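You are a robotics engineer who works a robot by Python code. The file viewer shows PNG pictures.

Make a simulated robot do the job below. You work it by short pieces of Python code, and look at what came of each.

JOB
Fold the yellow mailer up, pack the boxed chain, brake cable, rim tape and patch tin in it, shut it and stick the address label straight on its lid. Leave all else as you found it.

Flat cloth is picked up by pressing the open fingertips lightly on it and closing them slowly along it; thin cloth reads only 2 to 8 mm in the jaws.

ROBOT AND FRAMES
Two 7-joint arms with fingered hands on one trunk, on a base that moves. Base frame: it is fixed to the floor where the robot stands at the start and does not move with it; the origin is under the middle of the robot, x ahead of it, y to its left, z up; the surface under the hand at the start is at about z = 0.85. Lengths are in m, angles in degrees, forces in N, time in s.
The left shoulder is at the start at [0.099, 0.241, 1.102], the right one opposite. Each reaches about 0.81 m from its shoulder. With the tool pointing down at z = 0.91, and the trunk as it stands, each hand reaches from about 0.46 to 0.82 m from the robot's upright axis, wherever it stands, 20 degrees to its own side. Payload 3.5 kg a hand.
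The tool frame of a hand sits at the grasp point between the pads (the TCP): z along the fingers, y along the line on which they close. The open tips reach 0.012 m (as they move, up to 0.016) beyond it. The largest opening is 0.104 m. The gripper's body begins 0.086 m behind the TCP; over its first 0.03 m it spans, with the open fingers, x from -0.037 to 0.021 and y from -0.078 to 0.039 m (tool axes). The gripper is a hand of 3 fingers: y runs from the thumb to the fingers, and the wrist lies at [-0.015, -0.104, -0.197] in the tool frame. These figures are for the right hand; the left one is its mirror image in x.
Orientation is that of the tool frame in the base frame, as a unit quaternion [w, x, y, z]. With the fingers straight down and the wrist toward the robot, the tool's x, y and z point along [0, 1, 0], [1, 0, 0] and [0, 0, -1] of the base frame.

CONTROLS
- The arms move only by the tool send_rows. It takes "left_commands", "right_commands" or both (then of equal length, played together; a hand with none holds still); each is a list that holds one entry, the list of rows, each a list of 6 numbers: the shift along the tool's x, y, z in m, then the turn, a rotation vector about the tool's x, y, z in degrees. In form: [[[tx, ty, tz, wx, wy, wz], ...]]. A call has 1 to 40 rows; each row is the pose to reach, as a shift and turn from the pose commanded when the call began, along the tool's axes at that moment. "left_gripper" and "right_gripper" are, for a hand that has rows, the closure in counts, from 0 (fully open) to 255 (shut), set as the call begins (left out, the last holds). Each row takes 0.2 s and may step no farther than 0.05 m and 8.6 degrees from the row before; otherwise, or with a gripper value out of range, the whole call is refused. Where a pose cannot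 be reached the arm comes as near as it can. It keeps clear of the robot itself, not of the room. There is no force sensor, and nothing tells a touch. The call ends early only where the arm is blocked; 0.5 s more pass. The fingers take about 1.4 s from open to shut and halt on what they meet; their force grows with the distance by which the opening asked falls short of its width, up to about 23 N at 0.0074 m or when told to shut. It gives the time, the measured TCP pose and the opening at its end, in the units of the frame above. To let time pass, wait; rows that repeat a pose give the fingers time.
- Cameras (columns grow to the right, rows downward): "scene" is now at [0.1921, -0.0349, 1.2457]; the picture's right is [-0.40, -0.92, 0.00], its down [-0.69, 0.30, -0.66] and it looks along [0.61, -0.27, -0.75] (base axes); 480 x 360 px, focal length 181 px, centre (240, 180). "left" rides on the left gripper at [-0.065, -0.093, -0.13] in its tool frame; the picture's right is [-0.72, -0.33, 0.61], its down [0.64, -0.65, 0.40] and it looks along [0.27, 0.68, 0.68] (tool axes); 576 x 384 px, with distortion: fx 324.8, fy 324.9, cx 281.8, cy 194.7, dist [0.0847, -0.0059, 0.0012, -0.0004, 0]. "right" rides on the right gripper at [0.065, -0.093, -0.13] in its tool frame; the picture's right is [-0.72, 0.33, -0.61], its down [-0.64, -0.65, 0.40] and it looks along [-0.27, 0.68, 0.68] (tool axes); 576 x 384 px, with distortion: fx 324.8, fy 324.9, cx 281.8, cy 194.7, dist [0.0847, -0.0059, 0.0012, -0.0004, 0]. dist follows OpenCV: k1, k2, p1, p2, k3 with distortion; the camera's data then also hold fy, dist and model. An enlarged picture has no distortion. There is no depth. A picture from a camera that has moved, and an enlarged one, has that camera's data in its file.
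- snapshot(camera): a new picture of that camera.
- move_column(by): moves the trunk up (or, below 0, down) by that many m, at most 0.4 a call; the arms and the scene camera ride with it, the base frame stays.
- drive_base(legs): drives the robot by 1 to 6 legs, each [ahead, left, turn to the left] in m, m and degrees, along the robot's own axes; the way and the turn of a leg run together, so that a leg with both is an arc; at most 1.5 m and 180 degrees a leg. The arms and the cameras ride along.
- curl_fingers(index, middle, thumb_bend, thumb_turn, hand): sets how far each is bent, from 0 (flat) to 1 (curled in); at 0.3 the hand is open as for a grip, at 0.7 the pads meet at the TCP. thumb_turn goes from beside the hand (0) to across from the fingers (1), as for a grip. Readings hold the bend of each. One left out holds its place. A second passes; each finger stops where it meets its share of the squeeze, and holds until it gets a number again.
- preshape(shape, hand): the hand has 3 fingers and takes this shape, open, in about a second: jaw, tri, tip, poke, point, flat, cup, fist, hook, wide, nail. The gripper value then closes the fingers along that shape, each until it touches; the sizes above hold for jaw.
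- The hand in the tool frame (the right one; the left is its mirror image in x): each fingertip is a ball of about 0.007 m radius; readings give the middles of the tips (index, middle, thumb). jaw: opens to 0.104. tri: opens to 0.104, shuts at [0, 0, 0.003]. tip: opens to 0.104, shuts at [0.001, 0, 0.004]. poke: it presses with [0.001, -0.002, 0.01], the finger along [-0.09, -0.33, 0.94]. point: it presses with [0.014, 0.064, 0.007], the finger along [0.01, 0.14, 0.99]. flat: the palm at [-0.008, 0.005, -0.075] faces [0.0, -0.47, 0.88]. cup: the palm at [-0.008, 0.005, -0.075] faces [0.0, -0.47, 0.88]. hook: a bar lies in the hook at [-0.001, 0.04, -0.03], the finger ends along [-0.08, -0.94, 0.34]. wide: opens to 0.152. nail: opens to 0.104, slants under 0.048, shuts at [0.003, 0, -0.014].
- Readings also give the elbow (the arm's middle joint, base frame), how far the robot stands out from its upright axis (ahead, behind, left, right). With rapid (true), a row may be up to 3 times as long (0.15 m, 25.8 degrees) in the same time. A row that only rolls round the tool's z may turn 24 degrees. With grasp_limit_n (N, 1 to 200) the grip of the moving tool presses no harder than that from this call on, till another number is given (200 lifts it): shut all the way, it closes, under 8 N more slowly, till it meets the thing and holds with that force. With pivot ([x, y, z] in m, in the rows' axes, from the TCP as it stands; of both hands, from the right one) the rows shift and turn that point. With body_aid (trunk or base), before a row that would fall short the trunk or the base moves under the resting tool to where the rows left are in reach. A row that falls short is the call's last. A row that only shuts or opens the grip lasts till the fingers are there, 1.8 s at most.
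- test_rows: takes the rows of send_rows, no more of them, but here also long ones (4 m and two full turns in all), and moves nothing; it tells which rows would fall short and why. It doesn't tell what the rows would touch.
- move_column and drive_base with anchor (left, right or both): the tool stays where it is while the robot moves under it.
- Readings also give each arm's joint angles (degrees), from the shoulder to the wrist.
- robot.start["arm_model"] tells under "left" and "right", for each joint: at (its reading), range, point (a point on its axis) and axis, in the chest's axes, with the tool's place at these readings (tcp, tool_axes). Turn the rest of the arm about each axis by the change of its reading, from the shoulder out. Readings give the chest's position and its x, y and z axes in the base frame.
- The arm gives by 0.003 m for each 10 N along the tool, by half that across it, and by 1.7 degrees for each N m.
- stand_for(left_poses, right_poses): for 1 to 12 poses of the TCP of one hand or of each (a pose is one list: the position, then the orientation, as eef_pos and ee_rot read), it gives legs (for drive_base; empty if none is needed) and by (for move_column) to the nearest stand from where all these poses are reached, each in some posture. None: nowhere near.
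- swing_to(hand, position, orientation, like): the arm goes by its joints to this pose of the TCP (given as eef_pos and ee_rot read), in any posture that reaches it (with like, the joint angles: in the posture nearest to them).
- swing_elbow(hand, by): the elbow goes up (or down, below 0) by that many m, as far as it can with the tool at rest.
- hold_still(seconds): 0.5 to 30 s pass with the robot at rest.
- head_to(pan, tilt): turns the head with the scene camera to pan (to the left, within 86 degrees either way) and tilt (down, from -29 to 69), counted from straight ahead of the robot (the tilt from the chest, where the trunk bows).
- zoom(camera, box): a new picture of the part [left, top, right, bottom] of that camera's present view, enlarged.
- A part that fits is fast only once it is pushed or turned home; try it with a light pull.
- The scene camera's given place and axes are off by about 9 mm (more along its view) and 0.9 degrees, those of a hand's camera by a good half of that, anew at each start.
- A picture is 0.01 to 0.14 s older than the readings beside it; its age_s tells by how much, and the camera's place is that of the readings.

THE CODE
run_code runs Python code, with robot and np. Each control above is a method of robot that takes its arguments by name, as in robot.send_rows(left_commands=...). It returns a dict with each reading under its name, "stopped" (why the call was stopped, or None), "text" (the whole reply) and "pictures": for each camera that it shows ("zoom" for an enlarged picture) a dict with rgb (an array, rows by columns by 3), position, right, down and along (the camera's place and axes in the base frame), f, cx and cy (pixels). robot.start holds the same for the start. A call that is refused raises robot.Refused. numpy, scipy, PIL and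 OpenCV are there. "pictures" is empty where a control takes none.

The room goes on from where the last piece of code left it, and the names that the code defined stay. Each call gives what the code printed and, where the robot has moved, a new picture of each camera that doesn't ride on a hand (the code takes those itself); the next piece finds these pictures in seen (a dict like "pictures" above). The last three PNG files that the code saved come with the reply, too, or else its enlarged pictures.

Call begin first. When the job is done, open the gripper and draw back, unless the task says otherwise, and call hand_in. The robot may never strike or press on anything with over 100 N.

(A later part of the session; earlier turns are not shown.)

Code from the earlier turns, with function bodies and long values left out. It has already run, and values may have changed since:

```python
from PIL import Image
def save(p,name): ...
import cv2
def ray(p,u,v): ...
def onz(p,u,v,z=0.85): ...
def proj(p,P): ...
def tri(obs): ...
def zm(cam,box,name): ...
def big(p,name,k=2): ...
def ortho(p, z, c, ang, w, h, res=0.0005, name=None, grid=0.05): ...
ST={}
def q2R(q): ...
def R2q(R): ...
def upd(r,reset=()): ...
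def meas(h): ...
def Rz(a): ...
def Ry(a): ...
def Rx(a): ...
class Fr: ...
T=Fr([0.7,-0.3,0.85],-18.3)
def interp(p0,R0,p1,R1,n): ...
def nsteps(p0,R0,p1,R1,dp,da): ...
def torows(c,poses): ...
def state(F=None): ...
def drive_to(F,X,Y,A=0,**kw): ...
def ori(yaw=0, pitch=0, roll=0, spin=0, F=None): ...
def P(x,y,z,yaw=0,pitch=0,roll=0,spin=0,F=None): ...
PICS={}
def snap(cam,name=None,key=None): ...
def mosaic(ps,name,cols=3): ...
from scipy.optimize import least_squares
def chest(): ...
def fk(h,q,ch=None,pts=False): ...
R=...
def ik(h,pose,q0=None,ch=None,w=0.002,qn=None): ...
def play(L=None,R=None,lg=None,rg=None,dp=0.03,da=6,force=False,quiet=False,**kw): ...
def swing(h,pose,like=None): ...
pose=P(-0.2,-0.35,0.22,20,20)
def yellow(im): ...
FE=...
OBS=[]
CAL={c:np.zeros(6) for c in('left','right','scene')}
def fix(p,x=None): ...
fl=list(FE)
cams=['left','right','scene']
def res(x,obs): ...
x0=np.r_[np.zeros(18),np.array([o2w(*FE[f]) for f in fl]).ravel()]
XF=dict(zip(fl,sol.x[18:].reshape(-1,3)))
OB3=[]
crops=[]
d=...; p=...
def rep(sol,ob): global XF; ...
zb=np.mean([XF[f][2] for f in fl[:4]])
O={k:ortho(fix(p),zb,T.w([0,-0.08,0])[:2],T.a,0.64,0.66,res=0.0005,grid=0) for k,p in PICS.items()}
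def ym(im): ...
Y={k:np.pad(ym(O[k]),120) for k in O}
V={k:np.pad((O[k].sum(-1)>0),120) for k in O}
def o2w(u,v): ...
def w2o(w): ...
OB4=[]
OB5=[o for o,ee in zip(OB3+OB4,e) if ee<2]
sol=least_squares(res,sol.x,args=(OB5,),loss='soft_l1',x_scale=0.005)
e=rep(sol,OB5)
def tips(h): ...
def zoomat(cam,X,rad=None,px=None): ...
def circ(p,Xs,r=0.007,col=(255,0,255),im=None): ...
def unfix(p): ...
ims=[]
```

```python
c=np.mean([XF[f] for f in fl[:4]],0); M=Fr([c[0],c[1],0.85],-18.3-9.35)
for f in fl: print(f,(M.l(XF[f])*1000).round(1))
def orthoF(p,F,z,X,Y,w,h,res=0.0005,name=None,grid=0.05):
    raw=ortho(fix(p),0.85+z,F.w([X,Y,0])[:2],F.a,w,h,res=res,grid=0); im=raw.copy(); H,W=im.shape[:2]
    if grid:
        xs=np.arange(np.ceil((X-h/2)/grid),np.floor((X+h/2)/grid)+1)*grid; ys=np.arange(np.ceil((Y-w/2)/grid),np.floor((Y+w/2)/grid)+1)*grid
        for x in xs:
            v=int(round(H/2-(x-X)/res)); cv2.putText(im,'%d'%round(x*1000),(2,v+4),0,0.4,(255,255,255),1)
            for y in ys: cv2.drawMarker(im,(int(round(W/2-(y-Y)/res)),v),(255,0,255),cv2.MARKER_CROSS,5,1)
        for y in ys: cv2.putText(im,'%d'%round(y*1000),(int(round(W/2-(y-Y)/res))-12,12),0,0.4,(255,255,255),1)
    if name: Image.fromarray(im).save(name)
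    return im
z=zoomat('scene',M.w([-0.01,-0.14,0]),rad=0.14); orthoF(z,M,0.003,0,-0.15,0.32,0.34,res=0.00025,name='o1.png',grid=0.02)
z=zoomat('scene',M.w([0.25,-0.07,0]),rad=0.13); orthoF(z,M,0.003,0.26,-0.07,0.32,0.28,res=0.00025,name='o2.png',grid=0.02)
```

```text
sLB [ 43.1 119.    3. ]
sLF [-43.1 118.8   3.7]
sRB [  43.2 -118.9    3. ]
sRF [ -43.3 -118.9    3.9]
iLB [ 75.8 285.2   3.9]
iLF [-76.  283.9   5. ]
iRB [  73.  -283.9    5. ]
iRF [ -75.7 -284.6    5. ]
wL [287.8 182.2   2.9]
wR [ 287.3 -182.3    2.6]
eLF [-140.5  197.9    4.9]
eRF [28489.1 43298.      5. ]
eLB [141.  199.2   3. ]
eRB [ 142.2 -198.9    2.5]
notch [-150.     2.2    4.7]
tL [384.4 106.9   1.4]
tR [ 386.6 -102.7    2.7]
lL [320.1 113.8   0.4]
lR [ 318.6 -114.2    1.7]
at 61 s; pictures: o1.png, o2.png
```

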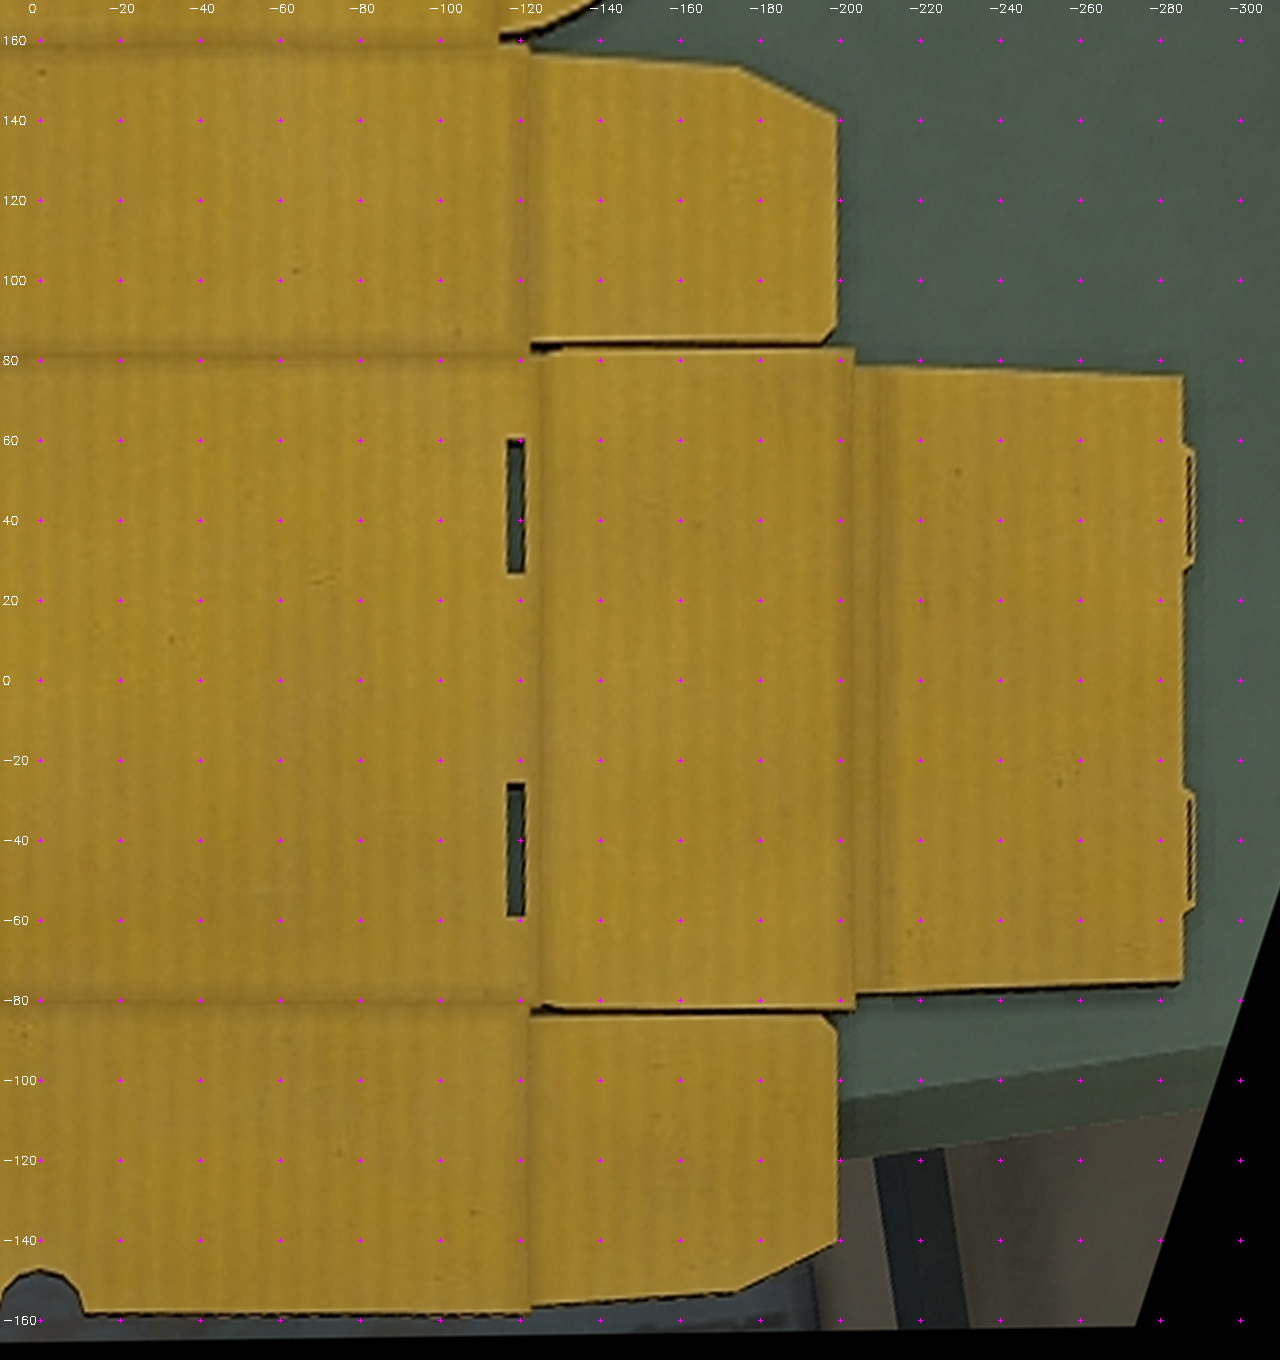

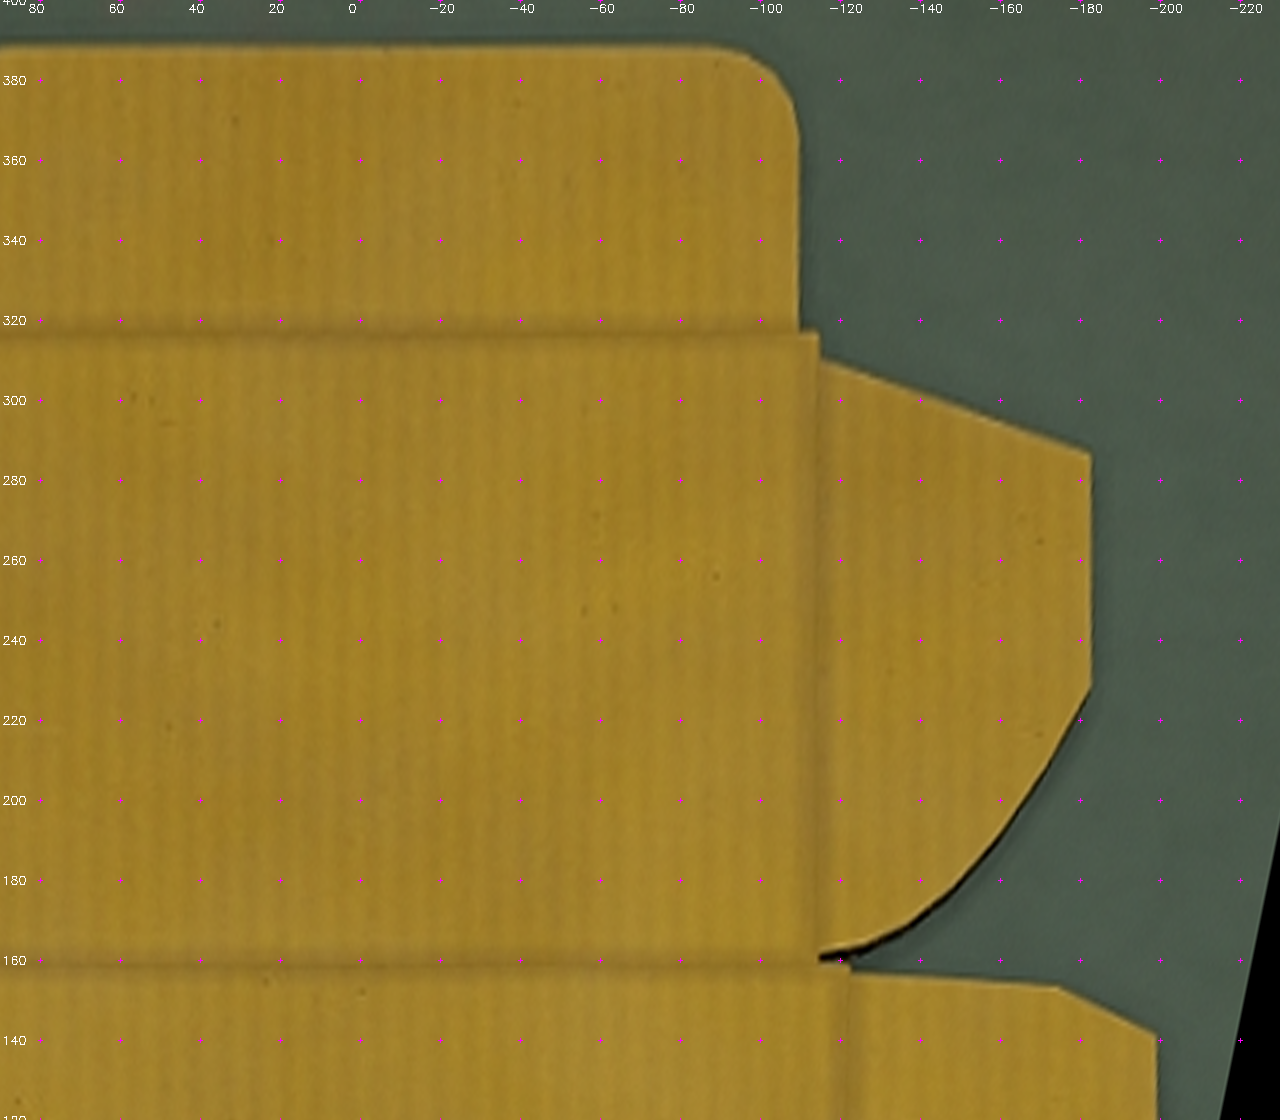

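```python
play(L=[P(-0.28,0.33,0.22,-10,20)])
sp=fix(snap('scene')); print(T.l(sp['position']))
pose=P(-0.25,-0.12,0.25,65,0,-20)
print(ik('right',pose))
play(R=[pose],rg=0)
def toolview(h,cam='scene',x=0,ax='yz',size=0.3,cen=(-0.03,-0.07),res=0.0005):
    p,R=meas(h); e1,e2,e0=(R[:,1],R[:,2],R[:,0]) if ax=='yz' else (R[:,0],R[:,2],R[:,1])
    c=p+e1*cen[0]+e2*cen[1]+e0*x
    z=zoomat(cam,c,rad=size/2); n=int(size/res)
    U,V=np.meshgrid(np.arange(n),np.arange(n))
    Pw=c+((U-n/2)*res)[...,None]*e1+((V-n/2)*res)[...,None]*e2
    uv=proj(z,Pw.reshape(-1,3)).reshape(n,n,2).astype(np.float32)
    im=cv2.remap(np.asarray(z['rgb']).astype(np.uint8),uv[...,0],uv[...,1],cv2.INTER_CUBIC)
    im=np.clip(im.astype(float)*1.4,0,255).astype(np.uint8)
    for a in np.arange(-0.3,0.3,0.02):
        u=int(n/2+(a-cen[0])/res); v=int(n/2+(a-cen[1])/res)
        cv2.putText(im,'%d'%round(a*1000),(u-12,10),0,0.33,(255,255,0),1);cv2.putText(im,'%d'%round(a*1000),(0,v+4),0,0.33,(255,255,0),1)
        for b in np.arange(-0.3,0.3,0.02): cv2.drawMarker(im,(u,int(n/2+(b-cen[1])/res)),(255,0,255),cv2.MARKER_CROSS,3,1)
    for t in ST[h+'_fingertips']: cv2.circle(im,(int(n/2+(t[1 if ax=='yz' else 0]-cen[0])/res),int(n/2+(t[2]-cen[1])/res)),int(0.007/res),(0,255,0),1)
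    return im
p,R=meas('right'); d=sp['position']-p; print(R.T@d/np.linalg.norm(d))
ims=[toolview('right')]
mosaic(ims,'a.png',1)
```

```text
Traceback (most recent call last):
  File "code20", line 2, in <module>
    play(L=[P(-0.28,0.33,0.22,-10,20)])
    ~~~~^^^^^^^^^^^^^^^^^^^^^^^^^^^^^^^
  File "code12", line 45, in play
    if bad: raise RuntimeError('would fall short (chunk %d of %d rows): %s'%(a,N,bad))
            ^^^^^^^^^^^^^^^^^^^^^^^^^^^^^^^^^^^^^^^^^^^^^^^^^^^^^^^^^^^^^^^^^^^^^^^^^^
RuntimeError: would fall short (chunk 0 of 3 rows): [('left hand would fall short', 'row 1, 2, 3 (row 1: joint 4 at its end (1 is at the shoulder); short by 0.02 m and 2.0 degrees; the last pose is in reach with the trunk moved by 0.05 m; with body_aid the robot looks for a place from which the rows are in reach)')]
at 61 s; pictures: scene
```

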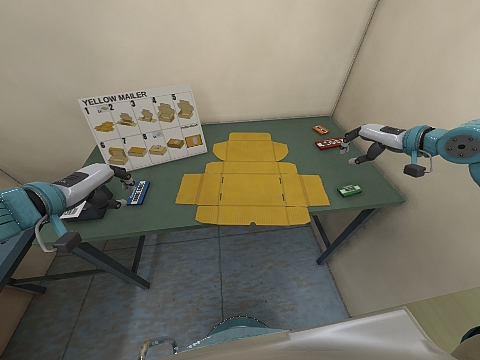

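```python
sp=fix(snap('scene')); print(T.l(sp['position']))
pose=P(-0.22,-0.1,0.25,70,0,-20)
print(ik('right',pose))
def toolview(h,cam='scene',x=0,ax='yz',size=0.3,cen=(-0.03,-0.07),res=0.0005):
    p,R=meas(h); e1,e2,e0=(R[:,1],R[:,2],R[:,0]) if ax=='yz' else (R[:,0],R[:,2],R[:,1])
    c=p+e1*cen[0]+e2*cen[1]+e0*x
    z=zoomat(cam,c,rad=size/2); n=int(size/res)
    U,V=np.meshgrid(np.arange(n),np.arange(n))
    Pw=c+((U-n/2)*res)[...,None]*e1+((V-n/2)*res)[...,None]*e2
    uv=proj(z,Pw.reshape(-1,3)).reshape(n,n,2).astype(np.float32)
    im=cv2.remap(np.asarray(z['rgb']).astype(np.uint8),uv[...,0],uv[...,1],cv2.INTER_CUBIC)
    im=np.clip(im.astype(float)*1.4,0,255).astype(np.uint8)
    for a in np.arange(-0.3,0.3,0.02):
        u=int(n/2+(a-cen[0])/res); v=int(n/2+(a-cen[1])/res)
        cv2.putText(im,'%d'%round(a*1000),(u-12,10),0,0.33,(255,255,0),1);cv2.putText(im,'%d'%round(a*1000),(0,v+4),0,0.33,(255,255,0),1)
        for b in np.arange(-0.3,0.3,0.02): cv2.drawMarker(im,(u,int(n/2+(b-cen[1])/res)),(255,0,255),cv2.MARKER_CROSS,3,1)
    for t in ST[h+'_fingertips']: cv2.circle(im,(int(n/2+(t[1 if ax=='yz' else 0]-cen[0])/res),int(n/2+(t[2]-cen[1])/res)),int(0.007/res),(0,255,0),1)
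    return im
play(R=[pose],rg=0)
p,R=meas('right'); d=sp['position']-p; print(R.T@d/np.linalg.norm(d))
ims=[toolview('right',size=0.4,cen=(-0.06,-0.1))]
mosaic(ims,'a.png',1); state()
```

```text
[-0.5484  0.0148  0.5594]
(array([ 88.2088,  53.1012, -75.2001, 123.9028,  73.1453, -62.8   ,  -2.726 ]), np.float64(4.70319734988031e-05), np.float64(0.013467461628551362), np.float64(20.09724718613043))
[ 0.4689 -0.0145 -0.8831]
t 63.7 base [-0.6802  0.0321] 0.9 chest [-0.6496  0.0327  0.41  ]
left [-0.2521  0.2483  0.2204] y [ 0.88 -0.32  0.34] z [ 0.32 -0.12 -0.94] gap 0.0245 jaw q [62.9, 75.8, -65.6, 143.8, 33.1, -55.3, 60.1] elb [-0.54  0.56  0.36]
right [-0.2206 -0.1     0.2492] y [ 0.34  0.94 -0.01] z [ 0.32 -0.12 -0.94] gap 0.104 jaw q [59.6, 40.1, -39.6, 124.1, 63.9, -86.3, -12.0] elb [-0.41 -0.39  0.28]
at 64 s; pictures: scene, a.png
```

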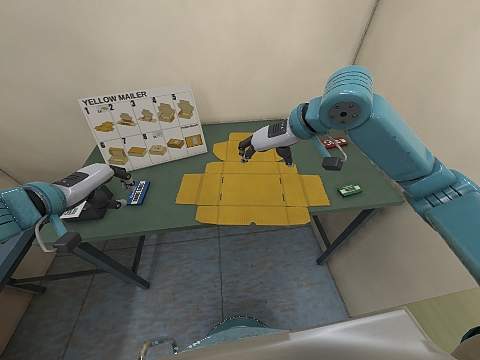

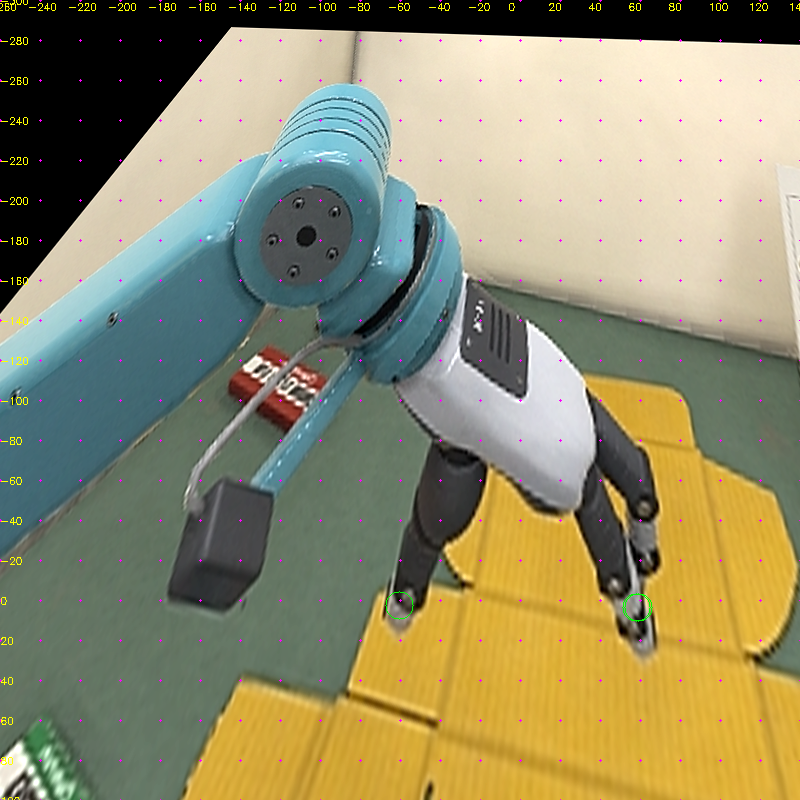

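```python
pose=P(-0.2,-0.03,0.42,75,15,22)
print(ik('right',pose))
play(R=[pose],rg=0)
p,R=meas('right'); d=sp['position']-p; print(R.T@d/np.linalg.norm(d))
def shape(h,s,g=None):
    upd(robot.preshape(shape=s,hand=h))
    if g is not None: grip(h,g)
def grip(h,g,n=1,**kw):
    upd(robot.send_rows(**{h+'_commands':[[[0,0,0,0,0,0]]*n],h+'_gripper':int(g)},**kw))
ims=[toolview('right',size=0.3,cen=(-0.03,-0.1))]
for s_,g in [('jaw',255),('nail',160),('nail',255),('point',None),('poke',None)]:
    shape('right',s_,g); ims.append(toolview('right',size=0.3,cen=(-0.03,-0.1))); print(s_,g,ST['right_fingertips'],ST['right_bend'],ST['right_finger_gap'])
mosaic(ims,'a.png',3); state()
```

```text
(array([ 92.827 ,  30.7676, -53.5343,  78.1677, 116.9244, -81.6793, -10.7461]), np.float64(2.046416703574433e-05), np.float64(0.013481091853166512), np.float64(33.32071119969204))
[ 0.9921 -0.1224 -0.0275]
jaw 255 [[0.0065, 0.0037, 0.0038], [-0.0107, 0.0043, 0.0041], [-0.0003, -0.0077, 0.0036]] [0.69, 0.71, 0.7, 1.0] 0.0
nail 160 [[0.0007, 0.0257, -0.0146], [-0.0088, -0.0041, -0.0463], [0.0011, -0.0269, -0.0153]] [0.66, 0.93, 0.44, 1.0] 0.0392
nail 255 [[0.0036, 0.0047, -0.0125], [-0.0096, -0.0026, -0.047], [0.0019, -0.0072, -0.0143]] [0.76, 0.93, 0.52, 1.0] 0.0
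point None [[0.015, 0.0663, -0.0012], [-0.0107, -0.0082, -0.0527], [0.0192, 0.0331, -0.0272]] [0.27, 0.97, 1.0, 0.63] 0.0
poke None [[0.0018, 0.0023, 0.0024], [-0.0095, -0.0032, -0.0425], [0.0145, 0.0032, -0.0375]] [0.7, 0.9, 1.0, 0.88] 0.0
t 81.9 base [-0.6802  0.0321] 0.9 chest [-0.6496  0.0327  0.41  ]
left [-0.2521  0.2483  0.2203] y [ 0.88 -0.32  0.34] z [ 0.32 -0.12 -0.94] gap 0.0245 jaw q [62.9, 75.8, -65.6, 143.8, 33.1, -55.3, 60.2] elb [-0.54  0.56  0.36]
right [-0.1977 -0.0289  0.4197] y [0.34 0.91 0.24] z [-0.28  0.34 -0.9 ] gap 0.0 poke q [82.2, 19.3, -29.5, 77.4, 98.0, -96.9, -6.7] elb [-0.33 -0.29  0.37]
at 82 s; pictures: scene, a.png
```

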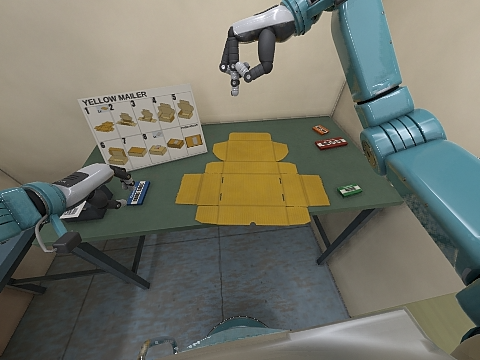

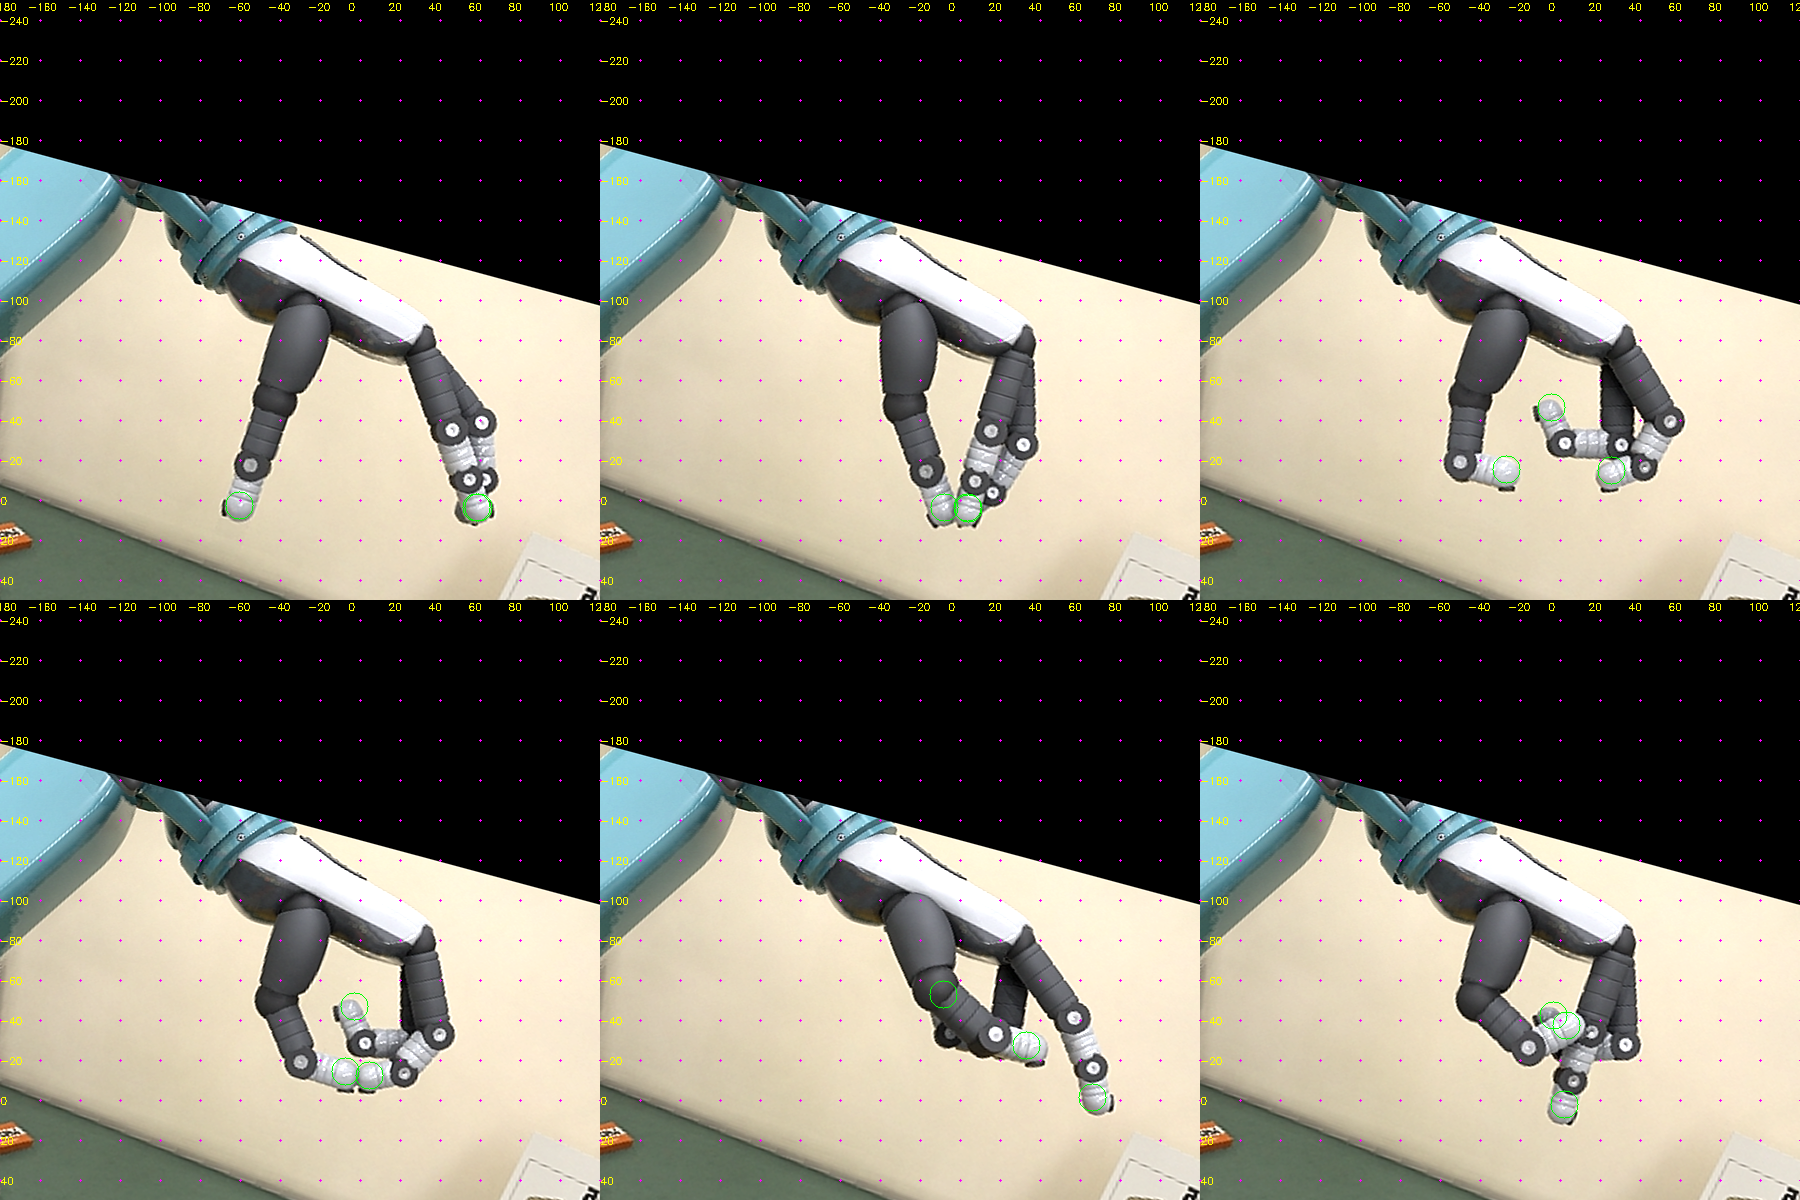

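```python
def curl(h,**kw): upd(robot.curl_fingers(hand=h,**kw))
ims=[]
def tv(tag): 
    ims.append(toolview('right',size=0.24,cen=(0.02,-0.06),res=0.0004)); print(tag,ST['right_fingertips'],ST['right_bend'],ST['right_finger_gap'])
shape('right','nail',160); curl('right',index=0,middle=0); tv('nail160+flat')
shape('right','nail',125); tv('nail125')
shape('right','flat'); tv('flat')
curl('right',thumb_bend=0.9,thumb_turn=1); tv('t.9')
shape('right','wide'); tv('wide')
shape('right','hook'); tv('hook')
mosaic(ims,'a.png',3)
```

```text
nail160+flat [[0.0075, 0.0523, -0.0068], [-0.0106, 0.0111, -0.0186], [0.0016, -0.027, -0.0148]] [0.38, 0.76, 0.42, 1.0] 0.0654
nail125 [[0.0006, 0.0302, -0.0082], [-0.0091, -0.0035, -0.049], [0.0002, -0.0299, -0.0116]] [0.59, 0.94, 0.39, 1.0] 0.0546
flat [[0.0098, 0.0919, -0.0201], [-0.0114, 0.0995, -0.0115], [0.0499, 0.052, -0.0459]] [0.05, 0.05, 0.33, 0.14] 0.0959
t.9 [[0.0112, 0.0958, -0.0238], [-0.0109, 0.1057, -0.0191], [0.0526, 0.0353, -0.0425]] [0.01, 0.0, 0.95, 0.19] 0.0608
wide [[0.0052, 0.0819, -0.0143], [-0.0109, 0.084, -0.0129], [0.0052, -0.0792, -0.0103]] [0.15, 0.15, 0.0, 0.8] 0.1279
hook [[0.008, 0.0346, -0.0152], [-0.0103, 0.0404, -0.007], [0.0485, 0.0489, -0.042]] [0.56, 0.48, 0.74, 0.12] 0.0402
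at 93 s; pictures: scene, a.png
```

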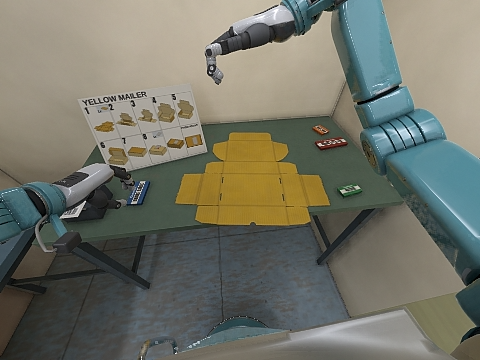

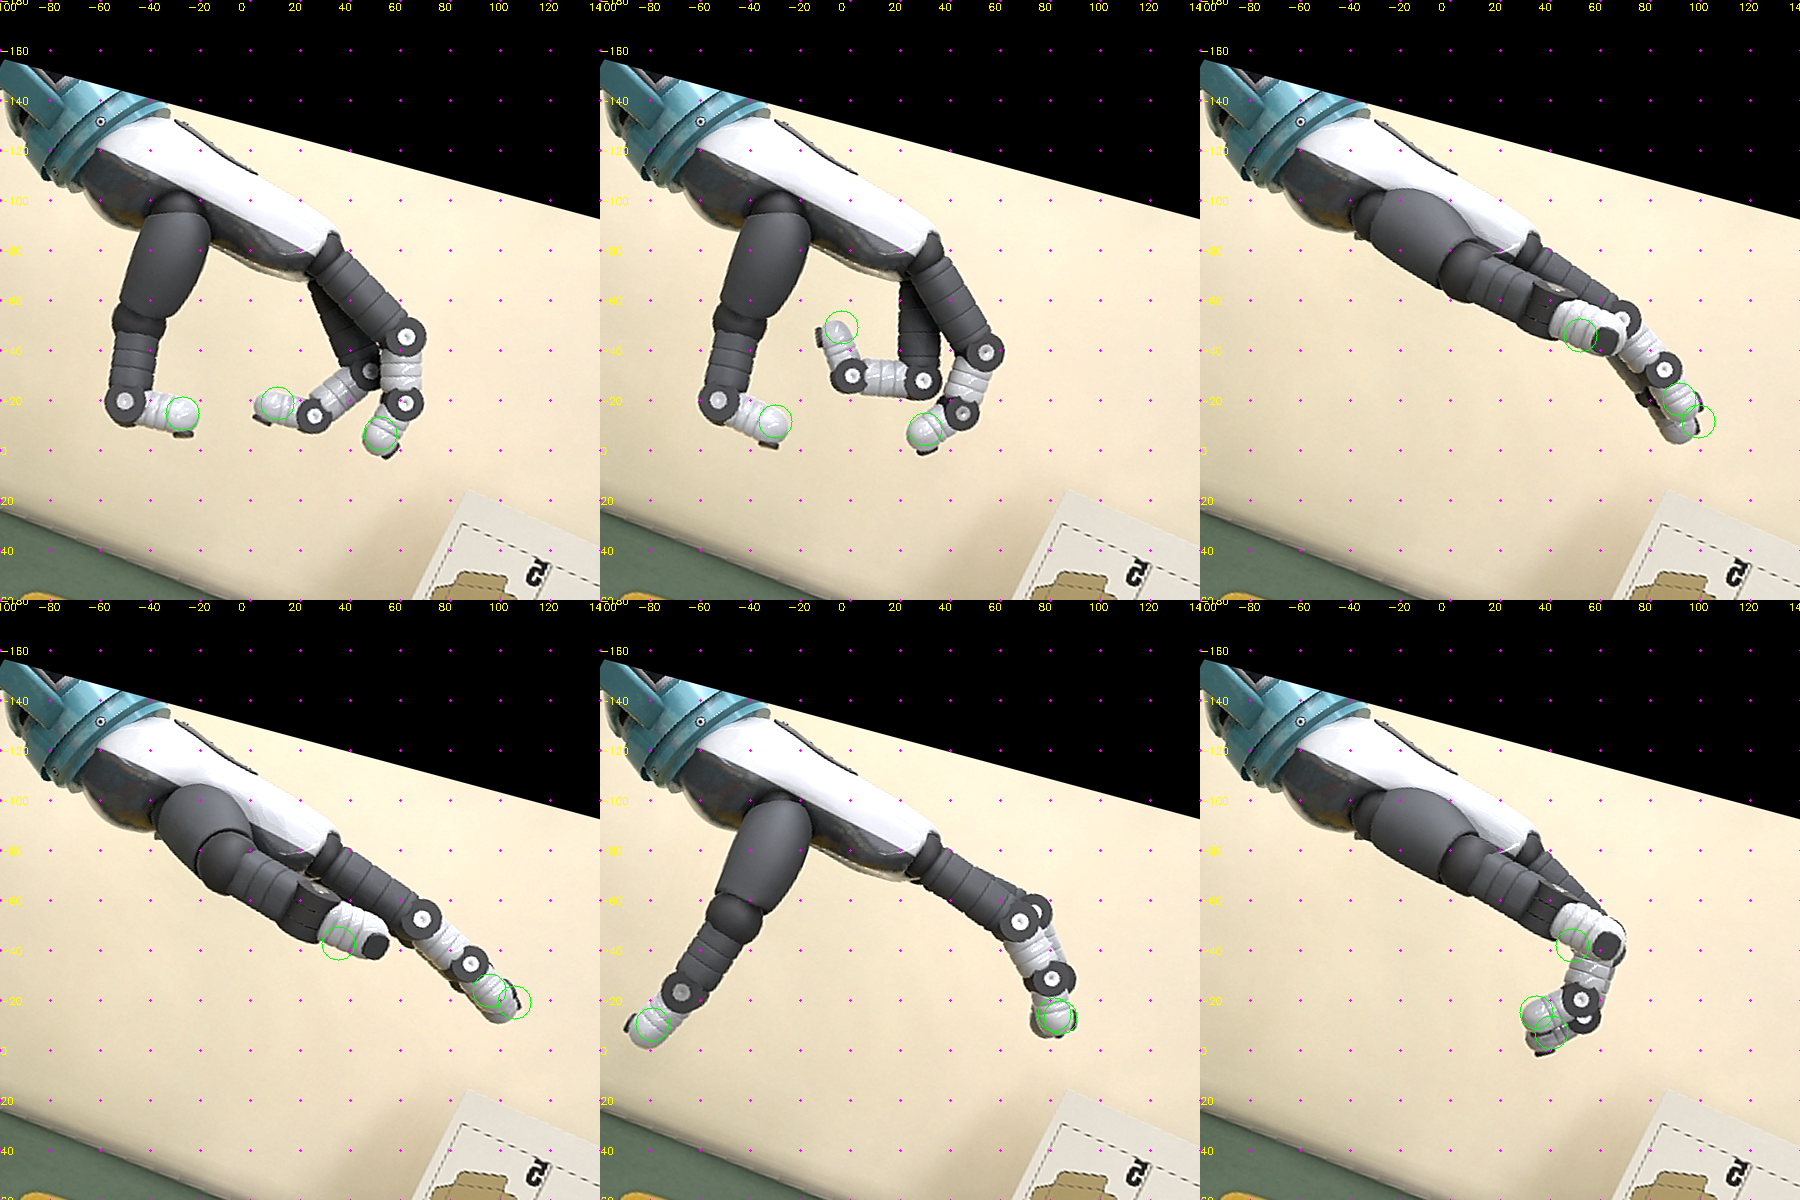

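```python
def wait(t=0.5): return upd(robot.hold_still(seconds=t))
ims=[]
shape('right','nail'); wait(1); grip('right',150); wait(1); tv('nail150')
curl('right',index=0,middle=0); wait(2); tv('+flat')
curl('right',index=0,middle=0); wait(1); tv('+flat2')
ims.append(zoomat('scene',tips('right')[2],rad=0.02)['rgb'])
ims.append(zoomat('right',tips('right')[2],rad=0.02)['rgb'])
ims.append(snap('right')['rgb'])
mosaic(ims,'a.png',3)
```

```text
nail150 [[0.0007, 0.0295, -0.014], [-0.0091, -0.0042, -0.0471], [0.0013, -0.0289, -0.0148]] [0.63, 0.93, 0.41, 1.0] 0.0431
+flat [[0.0111, 0.0972, -0.0247], [-0.0097, 0.0758, -0.0069], [0.0013, -0.0289, -0.0148]] [0.0, 0.21, 0.41, 1.0] 0.1118
+flat2 [[0.0122, 0.0964, -0.0256], [-0.0112, 0.1061, -0.0205], [0.001, -0.03, -0.0143]] [0.0, 0.0, 0.4, 1.0] 0.111
at 103 s; pictures: scene, a.png
```

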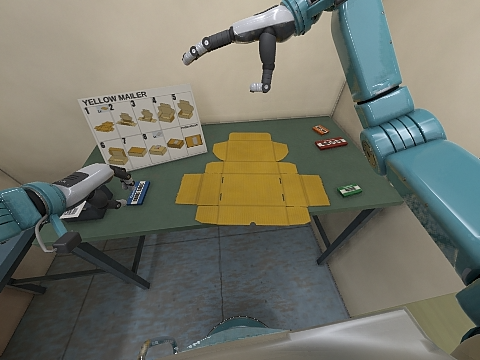

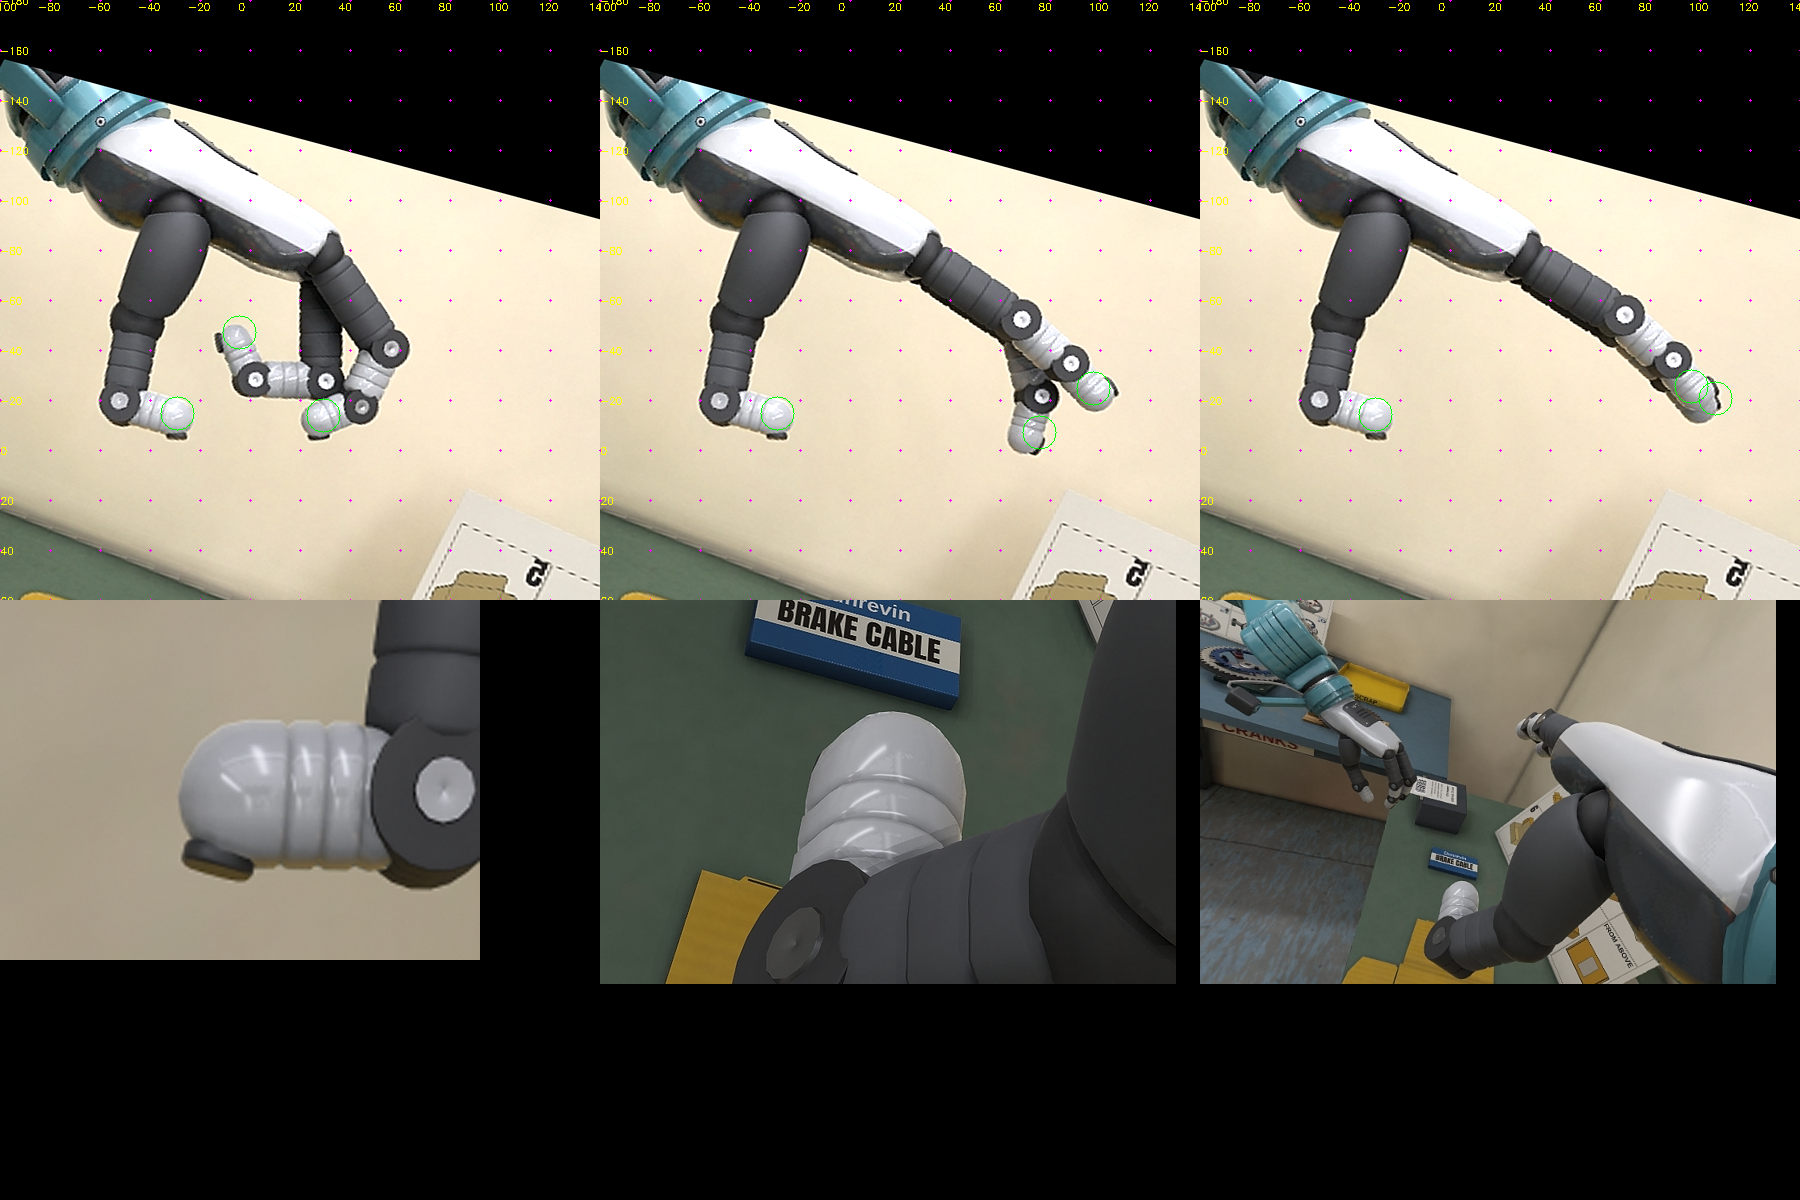

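```python
play(R=[P(-0.22,-0.3,0.25,20,10)])
sp=fix(snap('scene')); big(sp,'a.png',3)
for uv in [(352,318),(338,275),(322,240)]: print('floor',T.l(onz(sp,*uv,0.0)))
orthoF(sp,T,0.0,0.05,0,1.5,0.8,res=0.001,name='o1.png',grid=0.1)
z=zoomat('scene',T.w([0.05,-0.5,0]),rad=0.25); orthoF(z,T,0.015,0.05,-0.5,0.4,0.65,res=0.0005,name='o2.png',grid=0.05)
```

```text
right err(T) mm [ 0.3  3.6 -0.5] deg 0.5
floor [-0.5422 -0.6842 -0.85  ]
floor [-0.3016 -0.721  -0.85  ]
floor [-0.042  -0.7232 -0.85  ]
at 106 s; pictures: scene, a.png, o1.png, o2.png
```

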